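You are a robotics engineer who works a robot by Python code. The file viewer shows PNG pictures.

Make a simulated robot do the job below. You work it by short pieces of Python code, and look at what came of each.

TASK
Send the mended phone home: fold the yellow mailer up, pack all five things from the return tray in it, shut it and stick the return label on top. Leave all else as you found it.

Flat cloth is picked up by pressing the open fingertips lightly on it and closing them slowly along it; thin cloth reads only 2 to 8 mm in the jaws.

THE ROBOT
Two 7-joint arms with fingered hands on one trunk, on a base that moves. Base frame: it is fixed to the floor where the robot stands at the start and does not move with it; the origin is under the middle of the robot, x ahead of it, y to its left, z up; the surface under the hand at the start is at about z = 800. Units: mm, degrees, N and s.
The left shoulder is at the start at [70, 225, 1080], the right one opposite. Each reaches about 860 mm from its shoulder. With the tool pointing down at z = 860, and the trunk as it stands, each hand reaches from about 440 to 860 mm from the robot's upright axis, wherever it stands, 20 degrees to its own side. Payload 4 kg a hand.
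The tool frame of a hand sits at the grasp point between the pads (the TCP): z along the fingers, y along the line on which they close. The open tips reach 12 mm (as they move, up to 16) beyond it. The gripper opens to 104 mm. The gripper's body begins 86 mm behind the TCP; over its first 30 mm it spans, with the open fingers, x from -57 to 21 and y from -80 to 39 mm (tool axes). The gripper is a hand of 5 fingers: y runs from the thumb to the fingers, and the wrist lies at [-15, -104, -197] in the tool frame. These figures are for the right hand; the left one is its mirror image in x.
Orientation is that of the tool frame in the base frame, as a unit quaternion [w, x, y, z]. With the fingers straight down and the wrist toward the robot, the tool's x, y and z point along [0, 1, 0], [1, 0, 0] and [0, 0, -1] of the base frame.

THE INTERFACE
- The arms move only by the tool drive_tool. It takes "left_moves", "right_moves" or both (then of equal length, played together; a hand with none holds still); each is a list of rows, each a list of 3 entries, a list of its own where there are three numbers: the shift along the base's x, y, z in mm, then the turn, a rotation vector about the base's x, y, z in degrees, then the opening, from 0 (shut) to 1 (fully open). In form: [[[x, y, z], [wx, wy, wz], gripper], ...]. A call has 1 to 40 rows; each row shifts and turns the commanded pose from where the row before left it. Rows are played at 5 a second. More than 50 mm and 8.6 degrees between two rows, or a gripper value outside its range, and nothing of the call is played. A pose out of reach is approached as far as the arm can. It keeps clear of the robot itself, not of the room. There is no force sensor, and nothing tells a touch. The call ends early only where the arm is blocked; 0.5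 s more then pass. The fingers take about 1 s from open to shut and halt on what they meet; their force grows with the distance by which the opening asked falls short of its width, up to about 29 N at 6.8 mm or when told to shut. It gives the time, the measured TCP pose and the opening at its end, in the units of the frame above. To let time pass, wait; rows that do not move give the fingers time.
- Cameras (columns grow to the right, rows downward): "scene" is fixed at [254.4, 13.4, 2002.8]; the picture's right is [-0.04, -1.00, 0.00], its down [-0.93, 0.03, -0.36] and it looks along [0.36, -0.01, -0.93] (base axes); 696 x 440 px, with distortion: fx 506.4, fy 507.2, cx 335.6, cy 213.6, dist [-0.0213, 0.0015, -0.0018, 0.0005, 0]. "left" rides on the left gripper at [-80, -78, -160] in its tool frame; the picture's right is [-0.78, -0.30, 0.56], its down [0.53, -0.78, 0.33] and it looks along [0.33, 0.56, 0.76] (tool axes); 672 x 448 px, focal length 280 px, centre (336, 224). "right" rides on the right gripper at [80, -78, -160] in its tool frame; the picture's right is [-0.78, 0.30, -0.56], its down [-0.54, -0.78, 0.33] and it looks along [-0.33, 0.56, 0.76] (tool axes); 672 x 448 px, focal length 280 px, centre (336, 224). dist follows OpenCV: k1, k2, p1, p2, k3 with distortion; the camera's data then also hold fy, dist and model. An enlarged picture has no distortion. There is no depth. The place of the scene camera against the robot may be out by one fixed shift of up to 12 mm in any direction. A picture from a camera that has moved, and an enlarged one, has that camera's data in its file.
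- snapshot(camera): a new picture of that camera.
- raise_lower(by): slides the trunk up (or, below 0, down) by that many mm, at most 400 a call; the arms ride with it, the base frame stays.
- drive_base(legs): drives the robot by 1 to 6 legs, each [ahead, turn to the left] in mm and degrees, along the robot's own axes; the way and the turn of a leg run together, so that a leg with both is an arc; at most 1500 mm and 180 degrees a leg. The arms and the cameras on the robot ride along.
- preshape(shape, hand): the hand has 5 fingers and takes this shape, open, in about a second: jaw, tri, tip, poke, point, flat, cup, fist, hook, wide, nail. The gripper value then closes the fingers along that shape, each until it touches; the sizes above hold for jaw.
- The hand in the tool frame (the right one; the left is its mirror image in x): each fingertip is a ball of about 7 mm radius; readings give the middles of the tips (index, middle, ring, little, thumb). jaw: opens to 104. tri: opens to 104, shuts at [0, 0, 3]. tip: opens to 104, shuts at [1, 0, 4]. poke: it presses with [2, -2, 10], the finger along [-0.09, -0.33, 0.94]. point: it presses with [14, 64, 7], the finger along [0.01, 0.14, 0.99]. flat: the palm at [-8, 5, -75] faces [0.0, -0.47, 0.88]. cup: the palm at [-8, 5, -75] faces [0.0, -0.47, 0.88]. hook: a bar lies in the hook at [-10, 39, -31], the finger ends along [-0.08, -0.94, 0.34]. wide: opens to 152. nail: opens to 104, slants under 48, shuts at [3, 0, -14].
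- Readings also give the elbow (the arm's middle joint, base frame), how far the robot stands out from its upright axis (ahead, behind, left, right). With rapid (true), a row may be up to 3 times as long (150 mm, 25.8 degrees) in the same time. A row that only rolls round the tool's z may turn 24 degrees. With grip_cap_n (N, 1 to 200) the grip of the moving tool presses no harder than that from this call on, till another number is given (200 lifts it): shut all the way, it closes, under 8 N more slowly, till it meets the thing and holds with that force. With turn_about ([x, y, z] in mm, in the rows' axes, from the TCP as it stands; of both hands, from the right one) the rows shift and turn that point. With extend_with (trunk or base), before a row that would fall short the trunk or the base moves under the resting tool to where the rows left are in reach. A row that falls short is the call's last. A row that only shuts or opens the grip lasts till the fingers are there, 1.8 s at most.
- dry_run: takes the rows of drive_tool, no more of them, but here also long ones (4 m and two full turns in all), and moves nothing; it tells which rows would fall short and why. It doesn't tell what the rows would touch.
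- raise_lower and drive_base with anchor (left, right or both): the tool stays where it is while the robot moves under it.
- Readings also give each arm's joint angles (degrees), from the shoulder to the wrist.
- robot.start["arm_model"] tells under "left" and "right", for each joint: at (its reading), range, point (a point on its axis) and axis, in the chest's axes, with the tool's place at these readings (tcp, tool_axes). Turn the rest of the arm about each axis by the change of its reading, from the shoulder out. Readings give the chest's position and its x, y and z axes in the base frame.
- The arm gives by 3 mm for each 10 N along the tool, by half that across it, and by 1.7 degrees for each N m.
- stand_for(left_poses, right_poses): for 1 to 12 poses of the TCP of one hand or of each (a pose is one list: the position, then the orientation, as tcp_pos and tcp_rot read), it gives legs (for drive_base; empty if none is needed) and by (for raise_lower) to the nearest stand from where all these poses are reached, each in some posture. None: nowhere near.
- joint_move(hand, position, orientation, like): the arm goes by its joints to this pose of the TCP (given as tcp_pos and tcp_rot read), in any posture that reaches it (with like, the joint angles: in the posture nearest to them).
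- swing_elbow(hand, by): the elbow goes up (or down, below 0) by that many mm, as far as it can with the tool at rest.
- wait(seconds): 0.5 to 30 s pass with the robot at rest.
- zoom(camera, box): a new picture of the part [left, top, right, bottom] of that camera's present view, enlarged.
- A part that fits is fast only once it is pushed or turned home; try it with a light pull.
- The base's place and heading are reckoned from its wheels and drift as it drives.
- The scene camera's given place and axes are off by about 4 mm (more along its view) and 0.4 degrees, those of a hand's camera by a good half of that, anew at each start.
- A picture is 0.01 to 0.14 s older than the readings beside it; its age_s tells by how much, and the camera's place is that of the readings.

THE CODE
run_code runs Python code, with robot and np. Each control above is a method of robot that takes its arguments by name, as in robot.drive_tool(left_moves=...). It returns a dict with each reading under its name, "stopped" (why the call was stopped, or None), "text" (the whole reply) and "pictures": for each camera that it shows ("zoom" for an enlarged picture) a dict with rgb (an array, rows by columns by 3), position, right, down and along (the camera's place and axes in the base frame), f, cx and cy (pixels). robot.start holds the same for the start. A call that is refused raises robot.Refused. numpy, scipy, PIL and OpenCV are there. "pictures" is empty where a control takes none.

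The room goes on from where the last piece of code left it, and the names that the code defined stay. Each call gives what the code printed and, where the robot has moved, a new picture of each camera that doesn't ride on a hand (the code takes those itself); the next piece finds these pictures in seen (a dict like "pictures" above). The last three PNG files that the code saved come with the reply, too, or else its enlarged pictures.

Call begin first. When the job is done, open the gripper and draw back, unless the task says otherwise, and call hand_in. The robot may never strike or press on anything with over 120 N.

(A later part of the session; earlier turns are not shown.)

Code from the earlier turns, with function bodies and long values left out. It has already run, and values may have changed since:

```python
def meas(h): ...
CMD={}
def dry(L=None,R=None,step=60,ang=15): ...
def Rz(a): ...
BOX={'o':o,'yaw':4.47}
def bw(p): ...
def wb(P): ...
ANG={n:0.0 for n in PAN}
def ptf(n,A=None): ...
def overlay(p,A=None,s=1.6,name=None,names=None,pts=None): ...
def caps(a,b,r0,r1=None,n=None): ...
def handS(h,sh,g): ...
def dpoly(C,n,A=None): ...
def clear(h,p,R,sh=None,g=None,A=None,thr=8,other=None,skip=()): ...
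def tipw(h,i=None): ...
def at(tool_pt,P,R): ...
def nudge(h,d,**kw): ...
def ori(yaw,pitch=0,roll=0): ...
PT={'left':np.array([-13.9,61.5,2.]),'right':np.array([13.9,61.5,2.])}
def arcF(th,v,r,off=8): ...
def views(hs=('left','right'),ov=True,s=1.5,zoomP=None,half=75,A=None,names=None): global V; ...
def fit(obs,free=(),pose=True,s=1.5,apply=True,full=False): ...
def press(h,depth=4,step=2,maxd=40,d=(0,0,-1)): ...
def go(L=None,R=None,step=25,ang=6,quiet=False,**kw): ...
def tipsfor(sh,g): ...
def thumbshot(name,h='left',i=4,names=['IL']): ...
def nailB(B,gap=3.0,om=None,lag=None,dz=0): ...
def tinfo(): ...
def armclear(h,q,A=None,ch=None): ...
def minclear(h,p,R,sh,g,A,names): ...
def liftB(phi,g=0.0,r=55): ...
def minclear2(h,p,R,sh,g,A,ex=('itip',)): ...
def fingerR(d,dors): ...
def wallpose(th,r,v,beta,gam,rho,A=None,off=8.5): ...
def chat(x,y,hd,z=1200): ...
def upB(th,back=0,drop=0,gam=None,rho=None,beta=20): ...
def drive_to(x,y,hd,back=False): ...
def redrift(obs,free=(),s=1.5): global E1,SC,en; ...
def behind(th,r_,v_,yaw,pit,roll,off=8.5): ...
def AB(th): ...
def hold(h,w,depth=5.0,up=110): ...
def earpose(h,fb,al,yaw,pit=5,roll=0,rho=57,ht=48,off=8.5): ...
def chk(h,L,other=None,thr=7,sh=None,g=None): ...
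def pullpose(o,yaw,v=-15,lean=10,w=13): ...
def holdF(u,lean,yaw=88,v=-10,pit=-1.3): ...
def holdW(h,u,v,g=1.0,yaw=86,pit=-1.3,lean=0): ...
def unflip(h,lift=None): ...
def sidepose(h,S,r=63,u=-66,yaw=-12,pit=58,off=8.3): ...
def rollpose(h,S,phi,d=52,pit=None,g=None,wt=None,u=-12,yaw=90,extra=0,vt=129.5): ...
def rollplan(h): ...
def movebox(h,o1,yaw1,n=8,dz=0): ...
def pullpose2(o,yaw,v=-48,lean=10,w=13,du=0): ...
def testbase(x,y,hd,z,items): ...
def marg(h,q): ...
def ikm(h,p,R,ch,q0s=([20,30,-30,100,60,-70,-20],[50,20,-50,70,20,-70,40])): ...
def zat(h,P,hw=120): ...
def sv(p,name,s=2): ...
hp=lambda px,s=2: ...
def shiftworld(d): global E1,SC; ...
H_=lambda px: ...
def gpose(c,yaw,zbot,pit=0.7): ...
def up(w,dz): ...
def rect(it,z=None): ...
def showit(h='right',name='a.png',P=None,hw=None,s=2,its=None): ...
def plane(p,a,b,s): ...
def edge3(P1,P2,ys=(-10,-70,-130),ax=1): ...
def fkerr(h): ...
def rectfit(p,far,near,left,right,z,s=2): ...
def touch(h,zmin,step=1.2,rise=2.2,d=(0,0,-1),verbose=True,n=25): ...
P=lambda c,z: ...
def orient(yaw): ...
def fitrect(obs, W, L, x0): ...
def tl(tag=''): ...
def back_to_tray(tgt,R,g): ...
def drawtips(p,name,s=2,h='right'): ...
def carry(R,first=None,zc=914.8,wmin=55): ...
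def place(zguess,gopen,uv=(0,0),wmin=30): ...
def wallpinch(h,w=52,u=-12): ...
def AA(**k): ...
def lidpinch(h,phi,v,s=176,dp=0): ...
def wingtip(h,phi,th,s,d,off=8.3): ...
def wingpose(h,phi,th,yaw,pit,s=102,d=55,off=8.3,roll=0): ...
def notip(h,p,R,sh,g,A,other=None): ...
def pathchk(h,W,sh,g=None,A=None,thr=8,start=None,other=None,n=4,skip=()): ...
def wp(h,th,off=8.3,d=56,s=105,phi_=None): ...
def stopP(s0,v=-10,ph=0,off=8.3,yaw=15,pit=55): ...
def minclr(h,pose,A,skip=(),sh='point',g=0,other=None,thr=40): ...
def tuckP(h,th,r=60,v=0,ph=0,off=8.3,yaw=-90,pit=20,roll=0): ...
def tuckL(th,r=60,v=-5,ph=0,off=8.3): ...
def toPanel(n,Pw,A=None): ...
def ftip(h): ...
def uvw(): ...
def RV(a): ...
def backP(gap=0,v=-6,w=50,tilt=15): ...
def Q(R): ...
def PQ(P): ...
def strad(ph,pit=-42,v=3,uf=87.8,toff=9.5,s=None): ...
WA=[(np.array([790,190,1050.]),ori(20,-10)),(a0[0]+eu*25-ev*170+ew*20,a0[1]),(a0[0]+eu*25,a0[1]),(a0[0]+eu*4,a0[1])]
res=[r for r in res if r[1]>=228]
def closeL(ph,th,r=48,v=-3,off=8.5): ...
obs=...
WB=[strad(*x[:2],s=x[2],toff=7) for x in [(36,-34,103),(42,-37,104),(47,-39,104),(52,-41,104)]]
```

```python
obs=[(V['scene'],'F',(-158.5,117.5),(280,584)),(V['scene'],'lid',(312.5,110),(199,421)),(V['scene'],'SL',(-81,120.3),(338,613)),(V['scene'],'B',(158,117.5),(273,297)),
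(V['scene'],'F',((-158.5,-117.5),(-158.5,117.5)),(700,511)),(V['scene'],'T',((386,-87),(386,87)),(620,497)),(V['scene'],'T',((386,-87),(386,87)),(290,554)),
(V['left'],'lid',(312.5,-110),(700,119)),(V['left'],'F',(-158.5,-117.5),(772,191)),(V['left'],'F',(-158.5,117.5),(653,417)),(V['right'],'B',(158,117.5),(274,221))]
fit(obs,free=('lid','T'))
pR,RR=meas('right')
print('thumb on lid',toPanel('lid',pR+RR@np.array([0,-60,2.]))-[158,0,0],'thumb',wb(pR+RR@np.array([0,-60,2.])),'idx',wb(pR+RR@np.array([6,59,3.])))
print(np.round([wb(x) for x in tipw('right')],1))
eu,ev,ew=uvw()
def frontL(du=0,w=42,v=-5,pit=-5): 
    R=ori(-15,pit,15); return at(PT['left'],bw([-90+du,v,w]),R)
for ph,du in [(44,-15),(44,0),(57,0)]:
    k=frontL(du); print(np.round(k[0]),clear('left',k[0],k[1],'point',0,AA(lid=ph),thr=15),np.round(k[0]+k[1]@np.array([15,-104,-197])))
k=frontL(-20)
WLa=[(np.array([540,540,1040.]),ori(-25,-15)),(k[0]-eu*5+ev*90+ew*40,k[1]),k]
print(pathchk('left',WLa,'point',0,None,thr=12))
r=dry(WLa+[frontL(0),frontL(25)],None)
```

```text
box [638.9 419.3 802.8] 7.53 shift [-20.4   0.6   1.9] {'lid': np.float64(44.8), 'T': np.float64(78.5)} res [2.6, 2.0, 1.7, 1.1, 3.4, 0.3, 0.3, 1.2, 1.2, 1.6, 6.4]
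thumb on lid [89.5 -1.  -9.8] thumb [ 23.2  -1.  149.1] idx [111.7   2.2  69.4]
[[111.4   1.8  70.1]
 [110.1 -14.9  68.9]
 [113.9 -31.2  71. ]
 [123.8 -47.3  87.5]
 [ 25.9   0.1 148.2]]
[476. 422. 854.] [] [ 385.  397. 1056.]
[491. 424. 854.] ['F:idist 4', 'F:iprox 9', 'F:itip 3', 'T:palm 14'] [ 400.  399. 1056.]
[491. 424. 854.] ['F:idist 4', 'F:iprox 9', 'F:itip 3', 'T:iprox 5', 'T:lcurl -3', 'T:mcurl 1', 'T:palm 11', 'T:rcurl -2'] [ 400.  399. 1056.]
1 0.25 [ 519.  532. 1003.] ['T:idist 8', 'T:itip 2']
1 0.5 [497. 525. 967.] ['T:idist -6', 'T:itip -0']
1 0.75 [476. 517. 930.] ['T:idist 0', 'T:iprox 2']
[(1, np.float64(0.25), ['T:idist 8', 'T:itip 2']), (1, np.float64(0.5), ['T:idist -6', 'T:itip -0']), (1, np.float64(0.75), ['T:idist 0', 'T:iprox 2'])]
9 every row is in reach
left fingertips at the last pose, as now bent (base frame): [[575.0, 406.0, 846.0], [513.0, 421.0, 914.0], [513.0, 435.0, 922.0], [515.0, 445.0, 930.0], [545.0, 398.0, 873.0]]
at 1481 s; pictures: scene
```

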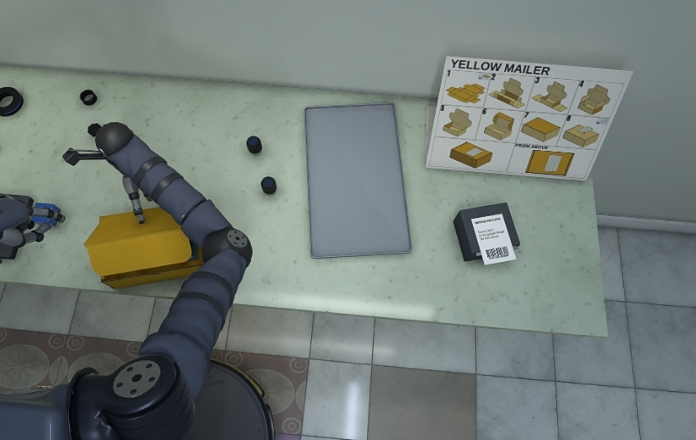

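```python
for pit in [0,8,15]:
  for ph in [45,52,56]:
    k=frontL(0,pit=pit,w=40); print(pit,ph,clear('left',k[0],k[1],'point',0,AA(lid=ph),thr=15),np.round(k[0]+k[1]@np.array([15,-104,-197])))
k=frontL(-18,pit=0,w=40)
WLa=[(np.array([530,600,1060.]),ori(-25,-18)),(k[0]-eu*0+ev*170+ew*75,ori(-25,-8,15)),(k[0]-eu*10+ev*90+ew*15,k[1]),k]
print(pathchk('left',WLa,'point',0,None,thr=14))
r=dry(WLa+[frontL(0,pit=0,w=40),frontL(30,pit=8,w=40)],None)
```

```text
0 45 ['F:idist 5', 'F:iprox 13', 'F:itip 3'] [ 382.  401. 1041.]
0 52 ['F:idist 5', 'F:iprox 13', 'F:itip 3', 'T:lcurl 12', 'T:mcurl 12', 'T:palm 11', 'T:rcurl 10'] [ 382.  401. 1041.]
0 56 ['F:idist 5', 'F:iprox 13', 'F:itip 3', 'T:iprox 13', 'T:lcurl 5', 'T:mcurl 7', 'T:palm 12', 'T:rcurl 5'] [ 382.  401. 1041.]
8 45 ['F:idist 5', 'F:itip 3'] [ 357.  405. 1016.]
8 52 ['F:idist 5', 'F:itip 3'] [ 357.  405. 1016.]
8 56 ['F:idist 5', 'F:itip 3'] [ 357.  405. 1016.]
15 45 ['F:idist 6', 'F:itip 3'] [337. 407. 991.]
15 52 ['F:idist 6', 'F:itip 3'] [337. 407. 991.]
15 56 ['F:idist 6', 'F:itip 3'] [337. 407. 991.]
[]
11 left hand would fall short: row 7, 8, 9 (row 7: the arm would meet the robot's body; short by 33.0 mm and 4.0 degrees; another posture of the arm reaches the last pose; with extend_with the robot looks for a place from which the rows are in reach)
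left fingertips at the last pose, as now bent (base frame): [[580.0, 406.0, 844.0], [504.0, 424.0, 896.0], [502.0, 438.0, 903.0], [502.0, 448.0, 911.0], [544.0, 399.0, 864.0]]
at 1483 s; pictures: scene
```

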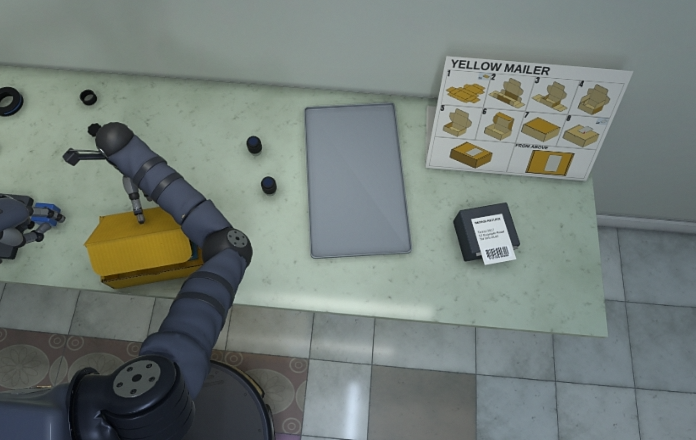

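```python
k=frontL(-14,pit=-6,w=40)
WLa=[(np.array([530,600,1060.]),ori(-25,-18)),(k[0]+eu*5+ev*175+ew*60,ori(-25,-10,15)),(k[0]-eu*6+ev*95+ew*5,ori(-20,-7,15)),k]
c=pathchk('left',WLa,'point',0,None,thr=10); print(c)
r=dry(WLa+[frontL(0,pit=-6,w=40),frontL(35,pit=3,w=40)],None)
if 'every row is in reach' in r['text'] and not c:
    go(L=WLa,step=20)
views(['left','right'])
```

```text
[]
11 every row is in reach
left fingertips at the last pose, as now bent (base frame): [[585.0, 407.0, 844.0], [514.0, 424.0, 902.0], [513.0, 437.0, 910.0], [514.0, 448.0, 918.0], [551.0, 400.0, 867.0]]
left p [475.7 420.5 853.1] err [-1.3 -1.7  0. ] rot err [ 0.1 -0.1 -0.3] w 0.0 point q [  47.4   -5.2 -100.1  106.3   16.1 -111.9   83.2] elb [ 452.3  698.8 1034.1]
right p [707.9 425.8 913.3] err [ 0.9 -0.6  0.1] rot err [-0.   0.3 -0.1] w 91.6 jaw q [  53.2   20.9  -50.7   77.    53.4 -105.2   42.4] elb [ 543.7  199.9 1079. ]
t 1490.7 stopped None base [170.5, 481.5, 7.7] chest [171.7, 483.3, 1257.0]
at 1492 s; pictures: scene, left.png, right.png, scene.png
```

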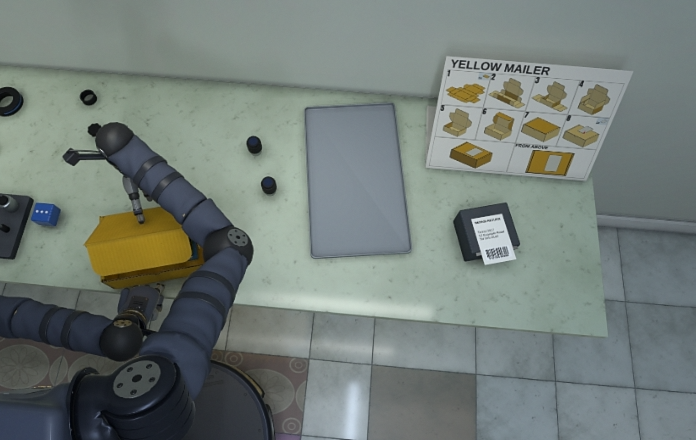

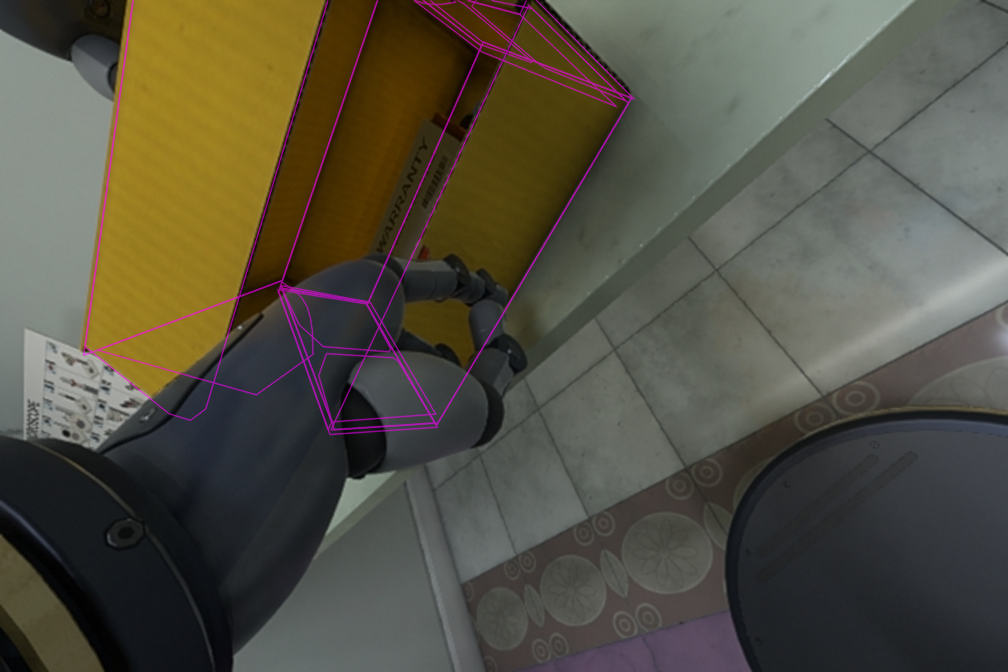

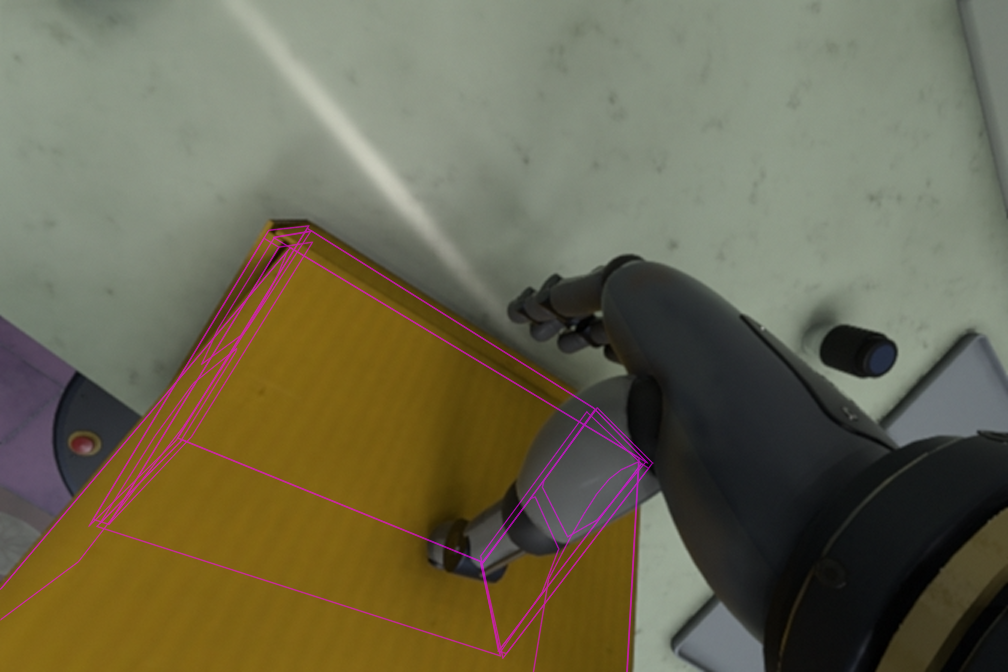

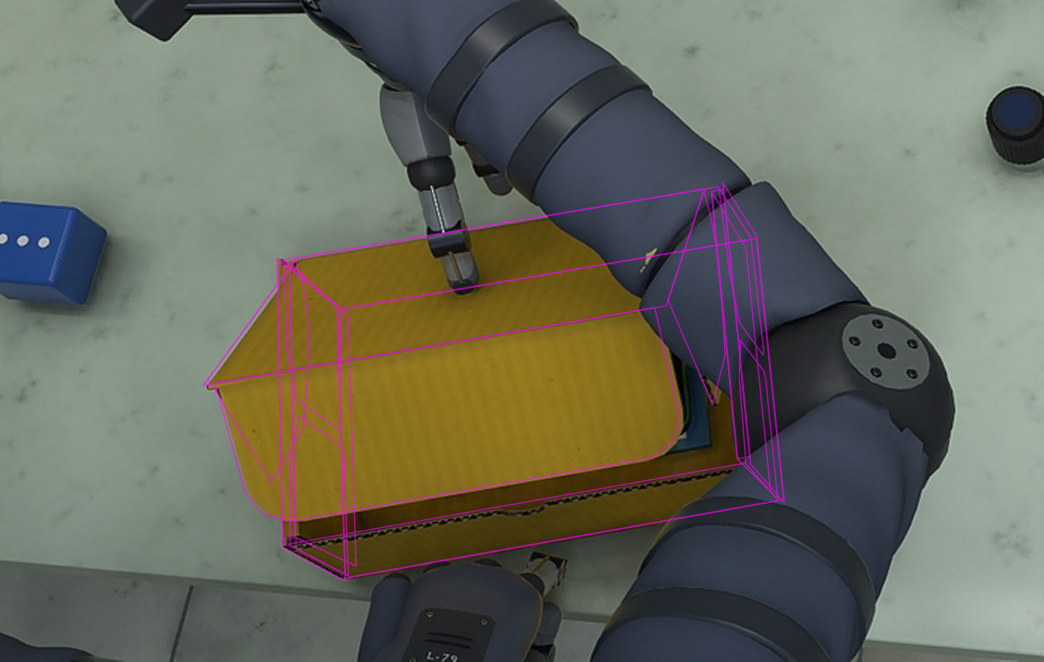

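```python
go(L=[frontL(1,pit=-6,w=40)],step=6)
pR,RR=CMD['right']
go(L=[frontL(18,pit=-2,w=40),frontL(36,pit=3,w=40)],R=[(pR+eu*17,RR),(pR+eu*35,RR)],step=5,ang=2)
BOX['o']=BOX['o']+eu*35
views(['left','right'])
```

```text
left p [490.3 421.9 853.4] err [-1.6 -2.3  0.3] rot err [0.1 0.  0.2] w 0.0 point q [  44.3   -4.   -95.7  104.7   12.2 -111.2   77.4] elb [ 442.2  705.1 1021.7]
right p [707.7 426.4 912.7] err [ 0.7 -0.  -0.5] rot err [-0.   0.3 -0.1] w 90.8 jaw q [  53.1   20.9  -50.7   77.    53.4 -105.1   42.4] elb [ 542.1  200.2 1079. ]
t 1494.8 stopped None base [170.5, 481.5, 7.7] chest [171.7, 483.2, 1257.3]
left p [524.6 427.9 844.2] err [-1.1 -0.9  0.9] rot err [0.  0.  0.1] w 0.0 point q [  38.1   -1.4  -93.2  103.2   -4.2 -106.6   71.4] elb [413.6 713.5 995. ]
right p [741.3 431.  914. ] err [-0.4  0.   0.8] rot err [-0.1  0.3  0.1] w 91.1 jaw q [  57.4   17.1  -51.3   65.9   52.5 -102.5   37.2] elb [ 556.5  224.  1098.6]
t 1497.0 stopped None base [170.5, 481.5, 7.7] chest [171.6, 483.1, 1257.4]
at 1498 s; pictures: scene, left.png, right.png, scene.png
```

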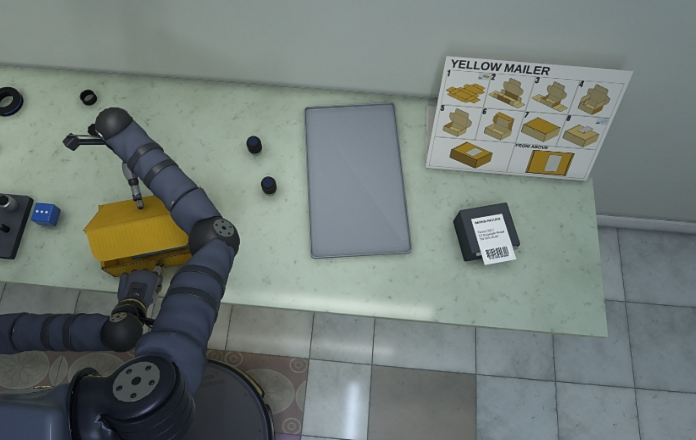

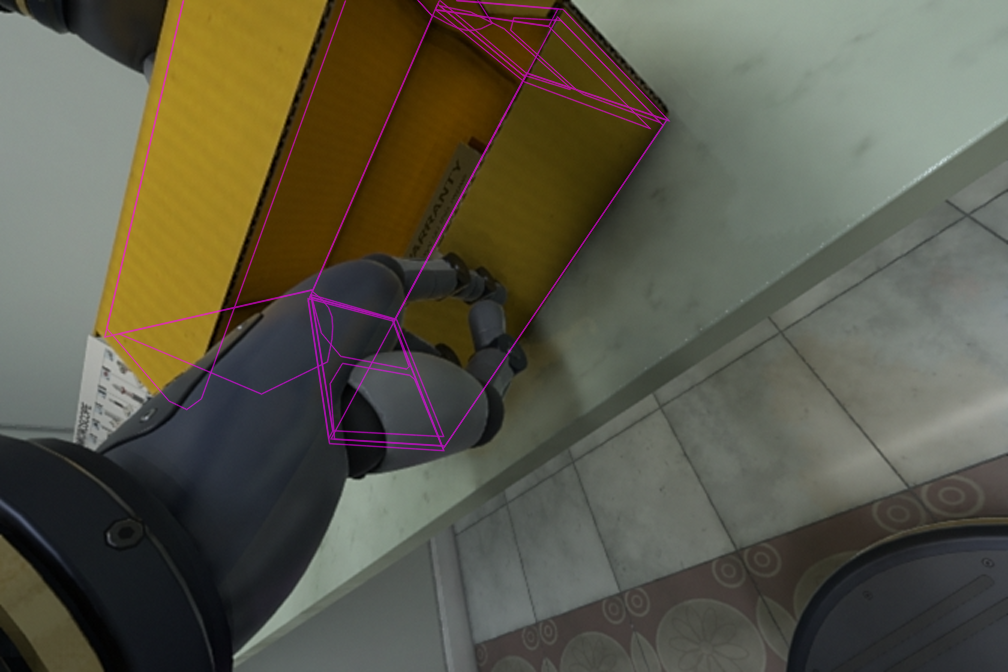

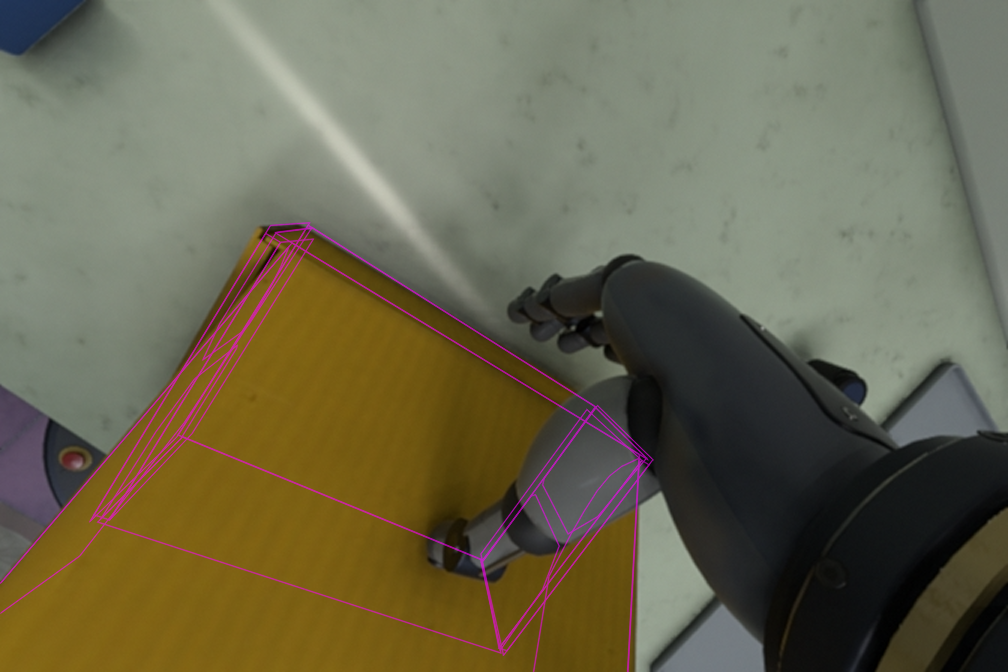

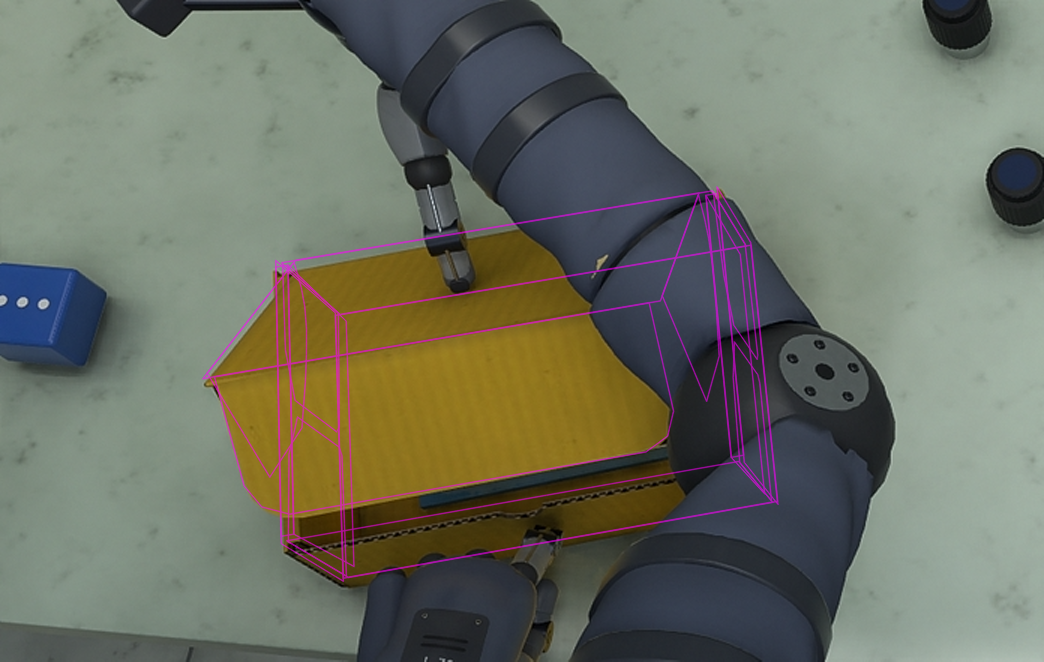

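```python
obs=[(V['scene'],'F',(-158.5,117.5),(289,552)),(V['scene'],'lid',(312.5,110),(206,384)),(V['scene'],'SL',(-81,120.3),(344,587)),(V['scene'],'B',(158,117.5),(277,274)),(V['scene'],'B',(158,-117.5),(716,191)),
(V['scene'],'F',((-158.5,-117.5),(-158.5,117.5)),(660,483)),(V['scene'],'T',((386,-87),(386,87)),(620,455)),(V['scene'],'T',((386,-87),(386,87)),(300,515)),
(V['left'],'lid',(312.5,110),(95,333)),(V['left'],'SR',(-81,-120.3),(669,117)),(V['left'],'T',((386,-87),(386,87)),(332,2)),(V['left'],'T',((386,-87),(386,87)),(232,290)),(V['right'],'B',(158,117.5),(263,229))]
fit(obs,free=('lid','T'))
eu,ev,ew=uvw()
pR,RR=meas('right'); TW=np.array(tipw('right')); TT=(TW-pR)@RR
print(np.round(TT,1)); print(np.round([wb(x) for x in TW],1), 'left tip',wb(ftip('left')))
print('thumb on lid',toPanel('lid',TW[4])-[158,0,0])
TH=TT[4].copy(); FI=(TT[0]+TT[1])/2
def strad2(ph,pit=-42,v=3,uf=88.3,toff=8.5):
    R=ori(0,pit); Rb=Rz(BOX['yaw']).T@R
    d=Rb@(TH-FI); al=np.radians(90-ph)
    ut=uf+d[0]; wt=78.7+(79.3-ut)*np.tan(al)+toff/np.cos(al)
    return at(TH,bw([ut,v,wt]),R)
for ph,uf,pit in [(47,105,-42),(50,97,-43),(53,91,-44),(55,88.3,-44),(58,88.3,-44),(66,88.3,-44)]:
    a=strad2(ph,pit,uf=uf); A=AA(lid=ph); k=meas('left')
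    print(ph,np.round(a[0]),'fi',np.round(wb(a[0]+a[1]@FI)),'s',np.round(toPanel('lid',a[0]+a[1]@TH,A)[0]-158),clear('left',k[0],k[1],'point',0,A,thr=12))
```

```text
box [670.6 423.2 802.8] 8.45 shift [-3.  -0.7  0.9] {'lid': np.float64(43.7), 'T': np.float64(78.8)} res [1.7, 2.0, 1.4, 2.1, 3.1, 2.6, 0.3, 0.1, 2.5, 1.6, 0.1, 0.2, 4.8]
[[  5.6  58.3   2.7]
 [-11.1  58.6   4.1]
 [-27.3  60.4  -0.4]
 [-43.1  57.2 -19.6]
 [  0.7 -54.6   1.4]]
[[113.3   0.9  70.7]
 [111.8 -15.8  69.5]
 [115.4 -32.1  71.7]
 [124.9 -48.4  88.2]
 [ 29.2   0.1 146.2]] left tip [-87.2  -4.   40.9]
thumb on lid [ 83.4   0.1 -10.4]
47 [733. 435. 911.] fi [105.  -0.  66.] s 86.0 ['F:idist 2', 'F:iprox 12', 'F:itip 0']
50 [726. 434. 910.] fi [97. -0. 65.] s 90.0 ['F:idist 2', 'F:iprox 12', 'F:itip 0']
53 [721. 433. 907.] fi [91. -0. 61.] s 92.0 ['F:idist 2', 'F:iprox 12', 'F:itip 0', 'T:lcurl 11', 'T:mcurl 11', 'T:rcurl 10']
55 [718. 433. 905.] fi [88. -0. 59.] s 93.0 ['F:idist 2', 'F:iprox 12', 'F:itip 0', 'T:lcurl 8', 'T:mcurl 9', 'T:rcurl 7']
58 [718. 433. 899.] fi [88. -0. 53.] s 89.0 ['F:idist 2', 'F:iprox 12', 'F:itip 0', 'T:iprox 9', 'T:lcurl 2', 'T:mcurl 6', 'T:rcurl 4']
66 [718. 433. 885.] fi [88. -0. 40.] s 81.0 ['F:idist 2', 'F:iprox 12', 'F:itip 0', 'T:idist -3', 'T:iprox -8', 'T:lcurl -2', 'T:mcurl 2', 'T:rcurl -2']
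at 1498 s; pictures: none, as the robot has not moved
```

```python
WB=[strad2(ph,pit,uf=uf,v=5) for ph,uf,pit in [(47,105,-42),(50,97,-43),(53,92,-44),(55,89.5,-44)]]
r=dry(None,WB)
go(R=WB,step=5,ang=2)
ANG['lid']=55
views(['left','right'])
```

```text
4 every row is in reach
right fingertips at the last pose, as now bent (base frame): [[758.0, 446.0, 861.0], [760.0, 429.0, 860.0], [766.0, 413.0, 862.0], [779.0, 399.0, 878.0], [678.0, 429.0, 942.0]]
left p [524.9 427.7 844.4] err [-0.8 -1.1  1.1] rot err [ 0.1 -0.   0.1] w 95.9 point q [  38.1   -1.4  -93.2  103.1   -4.3 -106.6   71.5] elb [414.5 713.4 996.5]
right p [719.8 434.2 904.2] err [ 0.5 -0.6  0.4] rot err [0.1 0.2 0. ] w 90.8 jaw q [  55.6   17.   -51.8   67.7   53.7 -104.2   36.4] elb [ 547.1  225.1 1086.7]
t 1502.4 stopped None base [170.5, 481.5, 7.7] chest [171.9, 483.2, 1257.4]
at 1504 s; pictures: scene, left.png, right.png, scene.png
```

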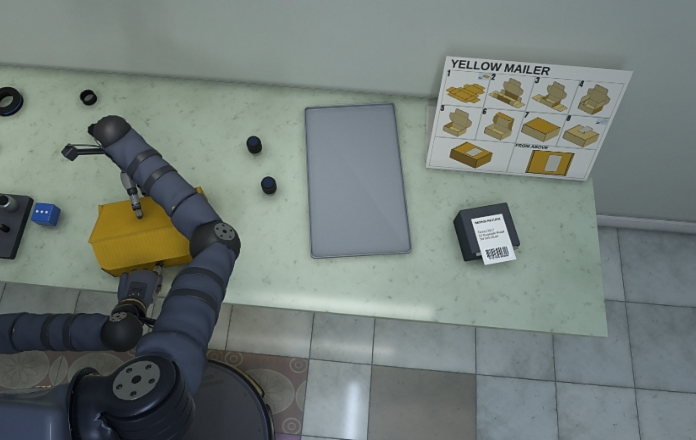

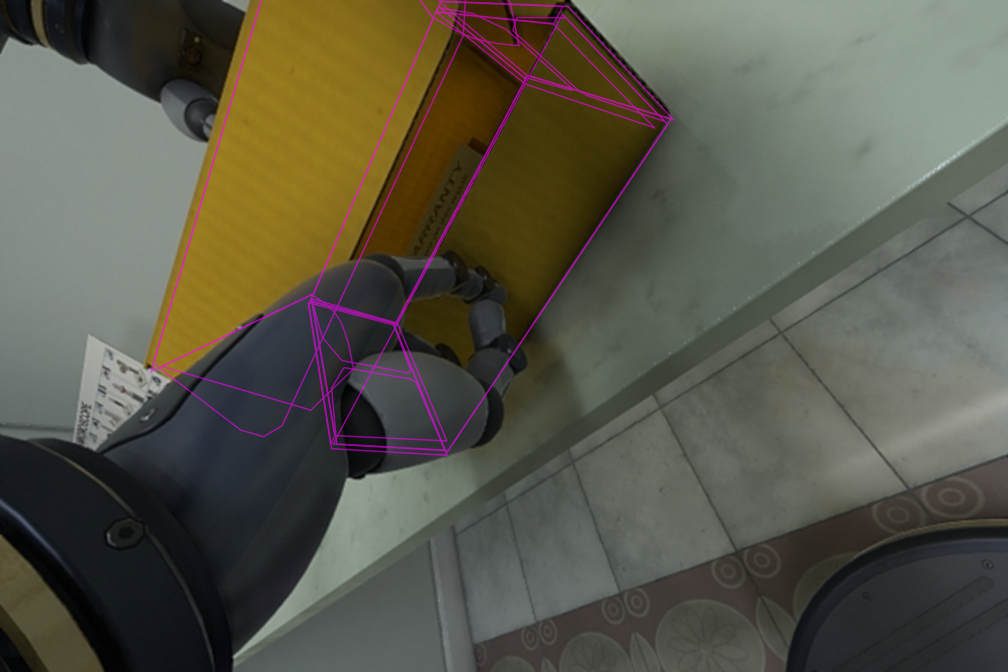

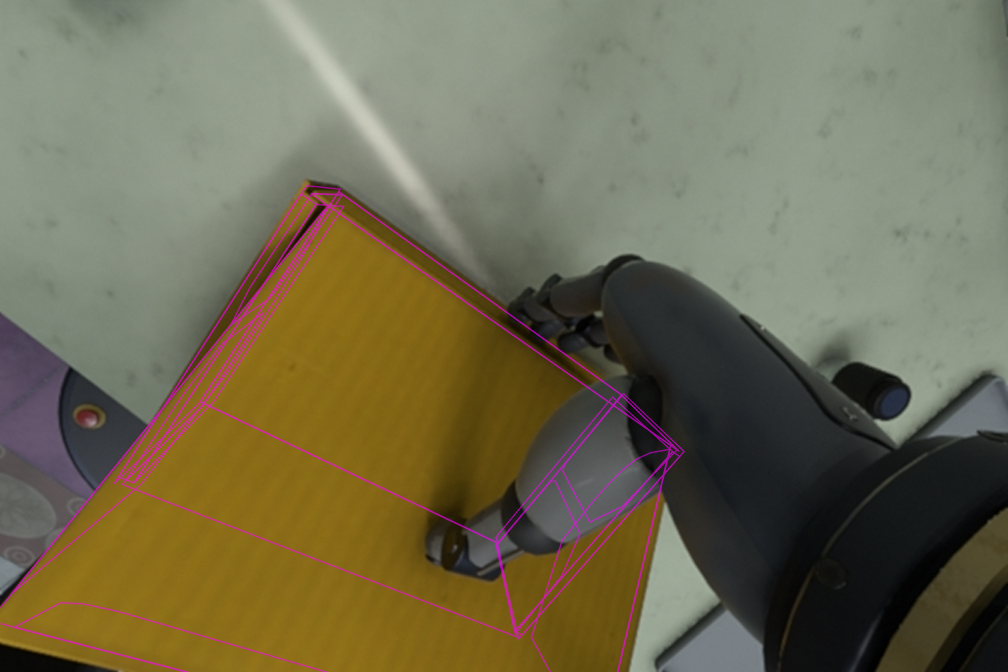

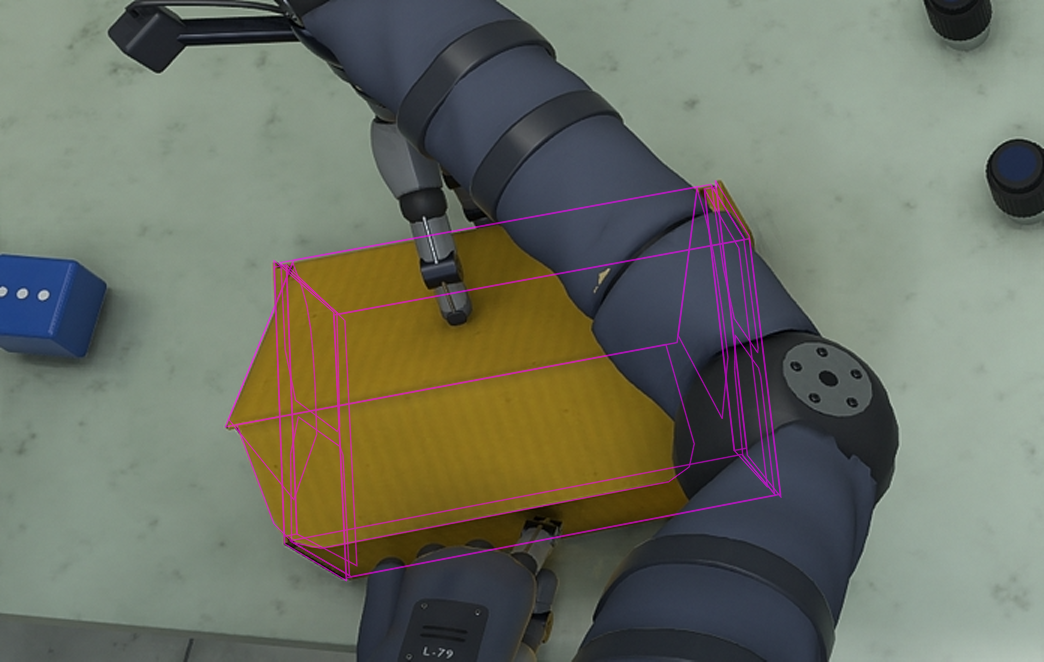

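```python
def tipL(uvw_,pit=0): return at(PT['left'],bw(uvw_),ori(-15,pit,15))
def closeL(ph,th,r=48,v=-3,off=8.0): return tuckP('left',th,r,v,ph,off,yaw=-15,pit=2,roll=15)
WLb=[tipL([-104,-4,42],0),tipL([-120,-4,60],-5),tipL([-122,-4,135],-5),closeL(55,79,off=16)]
c=pathchk('left',WLb,'point',0,None,thr=7,other=(CMD['right'][0],CMD['right'][1],'jaw',1)); print(c)
WLc=[closeL(55,t) for t in (79,87,95,103)]
r=dry(WLb+WLc+[closeL(67,105)],None)
if 'every row is in reach' in r['text']:
    go(L=WLb,step=15)
    go(L=WLc,step=5)
    ANG['T']=103
views(['left','right'])
```

```text
0 0.25 [521. 428. 845.] ['F:idist 5', 'F:itip 4']
3 1.0 [519. 427. 950.] ['T:itip 7']
[(0, np.float64(0.25), ['F:idist 5', 'F:itip 4']), (3, np.float64(1.0), ['T:itip 7'])]
10 every row is in reach
left fingertips at the last pose, as now bent (base frame): [[595.0, 409.0, 896.0], [525.0, 424.0, 956.0], [523.0, 438.0, 964.0], [524.0, 448.0, 972.0], [562.0, 401.0, 920.0]]
left p [519.7 424.9 951.3] err [ 1.1 -2.3  1.4] rot err [-0.3  0.  -0.3] w 95.9 point q [  69.    -7.6  -99.7  113.5   32.4 -114.6   94.4] elb [ 517.3  693.9 1134.8]
right p [719.3 434.  904.2] err [ 0.  -0.8  0.4] rot err [ 0.   0.1 -0.1] w 90.5 jaw q [  55.6   17.1  -51.7   68.    53.7 -104.4   36.5] elb [ 551.6  222.4 1086.9]
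t 1508.7 stopped None base [170.5, 481.5, 7.7] chest [172.2, 482.7, 1255.2]
left p [539.  429.6 930.9] err [ 0.4 -0.6  0.7] rot err [-0.2 -0.  -0.4] w 95.9 point q [  60.3   -4.4  -95.9  110.6   21.5 -113.7   84.3] elb [ 495.8  709.8 1094.3]
right p [718.9 432.9 904.2] err [-0.4 -1.9  0.4] rot err [ 0.1 -0.  -0.1] w 97.0 jaw q [  55.5   17.2  -51.7   68.1   53.7 -104.3   36.5] elb [ 551.6  222.4 1086.9]
t 1510.8 stopped None base [170.5, 481.5, 7.7] chest [171.8, 482.7, 1255.1]
at 1512 s; pictures: scene, left.png, right.png, scene.png
```

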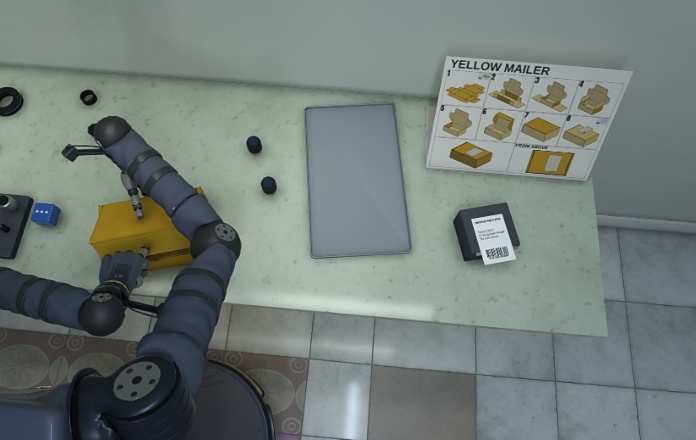

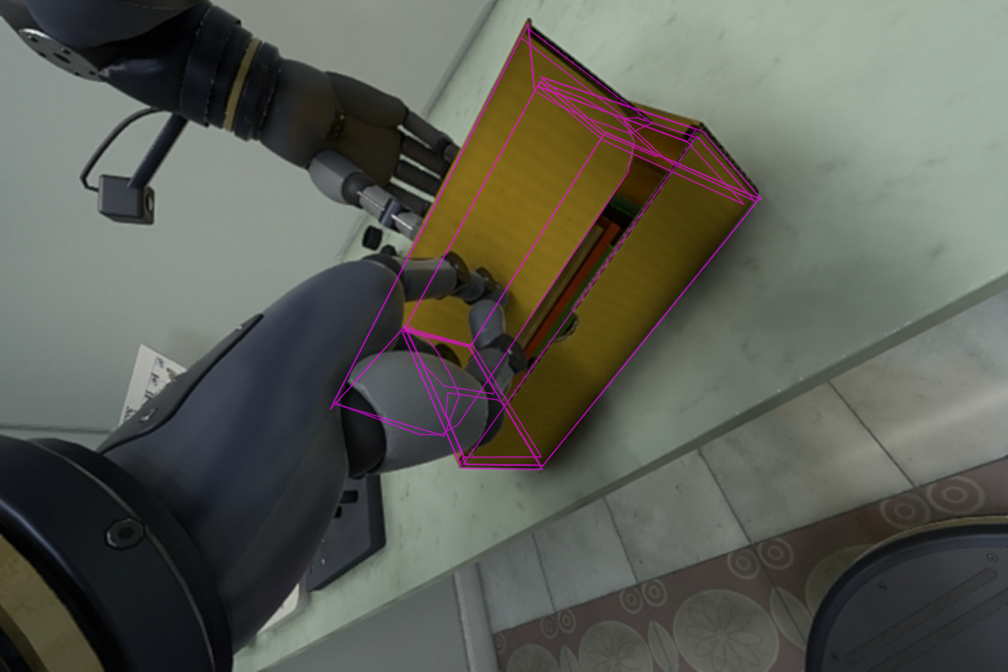

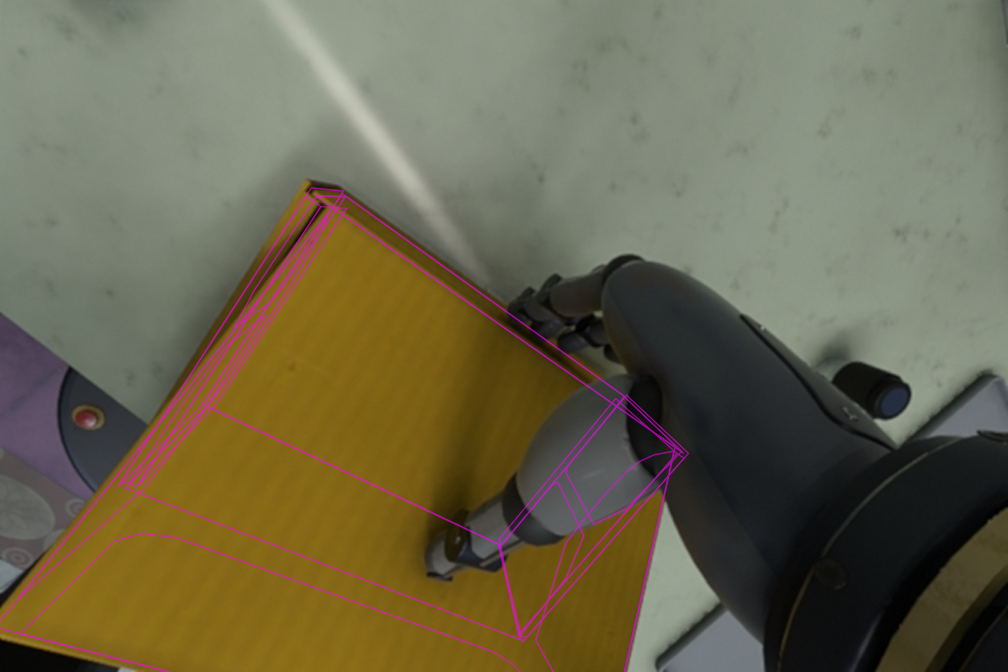

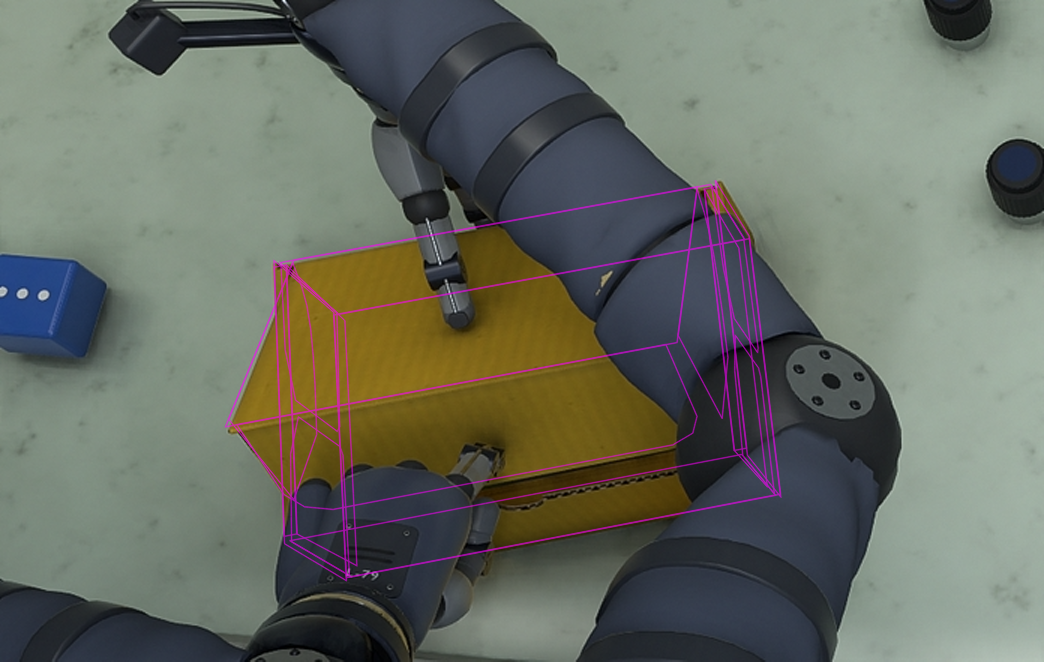

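```python
WL_=[closeL(ph,t) for ph,t in [(57,104.5),(60,105.5)]]
WR_=[strad2(ph,-44,uf=89,v=5) for ph in (57,60)]
go(L=WL_,R=WR_,step=4)
ANG['lid']=60;ANG['T']=105
views(['left'],zoomP=bw([-79,-60,82]),half=75)
```

```text
left p [537.1 429.1 915.7] err [ 0.1 -0.9 -0.2] rot err [-0.1  0.  -0.2] w 95.9 point q [  56.3   -4.   -95.5  109.5   17.  -113.4   81.9] elb [ 486.4  710.4 1073.7]
right p [719.1 434.  894.9] err [ 0.3 -0.7 -0. ] rot err [ 0.1 -0.  -0.1] w 96.9 jaw q [  54.9   17.   -52.    67.4   53.2 -103.2   36.1] elb [ 550.   224.6 1083.1]
t 1515.5 stopped None base [170.5, 481.5, 7.7] chest [171.9, 482.9, 1255.6]
at 1516 s; pictures: scene, left.png, scene.png
```

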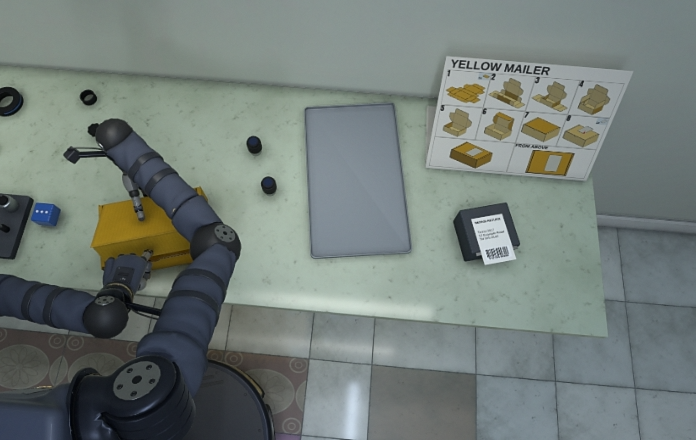

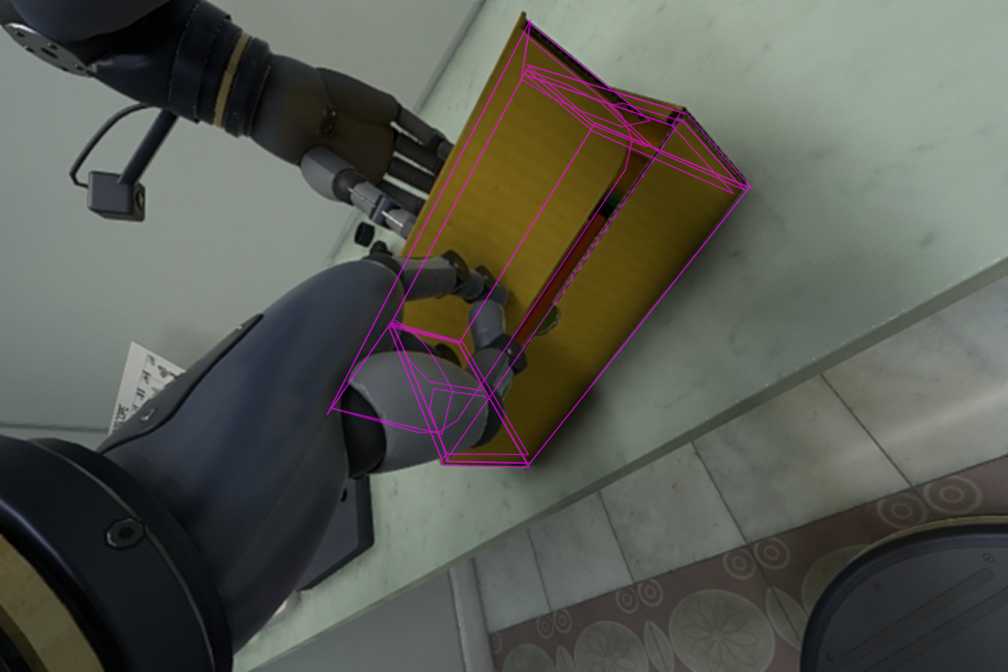

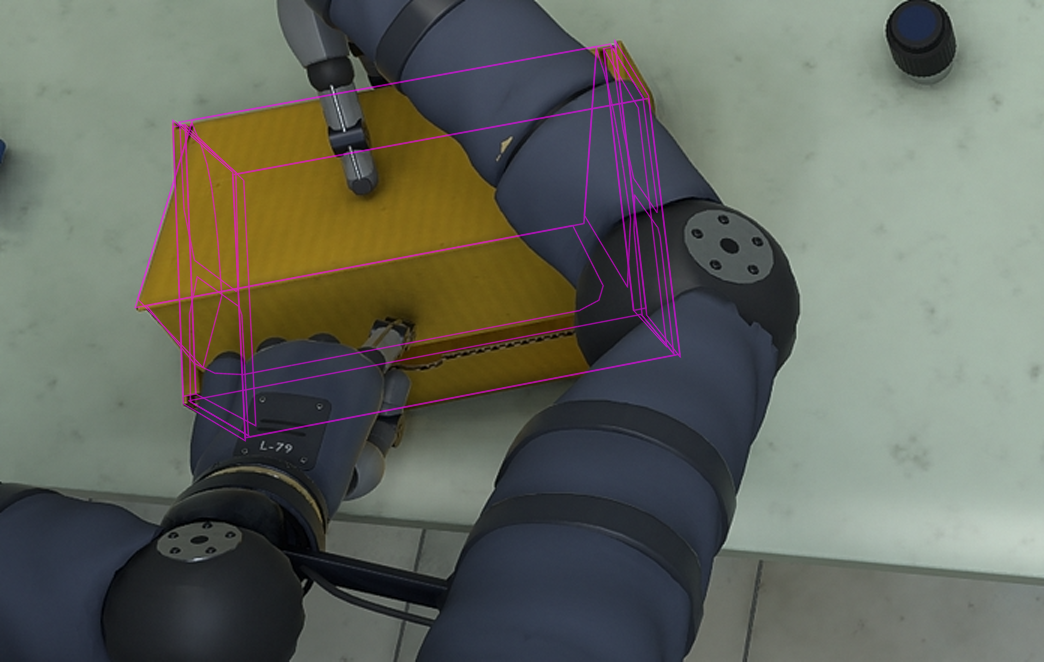

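```python
WL_=[closeL(ph,t,r=r_) for ph,t,r_ in [(62,105.5,48),(64,105,48),(66.5,104,47)]]
WR_=[strad2(ph,-44,uf=89,v=5) for ph in (62.5,65,67.5)]
go(L=WL_,R=WR_,step=4)
ANG['lid']=66.5;ANG['T']=104
views(['left'],zoomP=bw([-79,-60,82]),half=75)
```

```text
left p [533.  429.6 900.9] err [-0.3  0.2  1.3] rot err [-0.1  0.  -0.2] w 95.9 point q [  52.7   -3.5  -95.7  108.4   13.  -112.5   80.2] elb [ 471.6  707.4 1055.7]
right p [720.1 434.6 882.7] err [ 1.3 -0.1 -0.2] rot err [ 0.1 -0.  -0.1] w 94.6 jaw q [  54.3   16.6  -52.4   65.9   52.6 -101.7   35.4] elb [ 548.   227.6 1081.1]
t 1519.8 stopped None base [170.5, 481.5, 7.7] chest [171.9, 482.8, 1255.4]
at 1520 s; pictures: scene, left.png, scene.png
```

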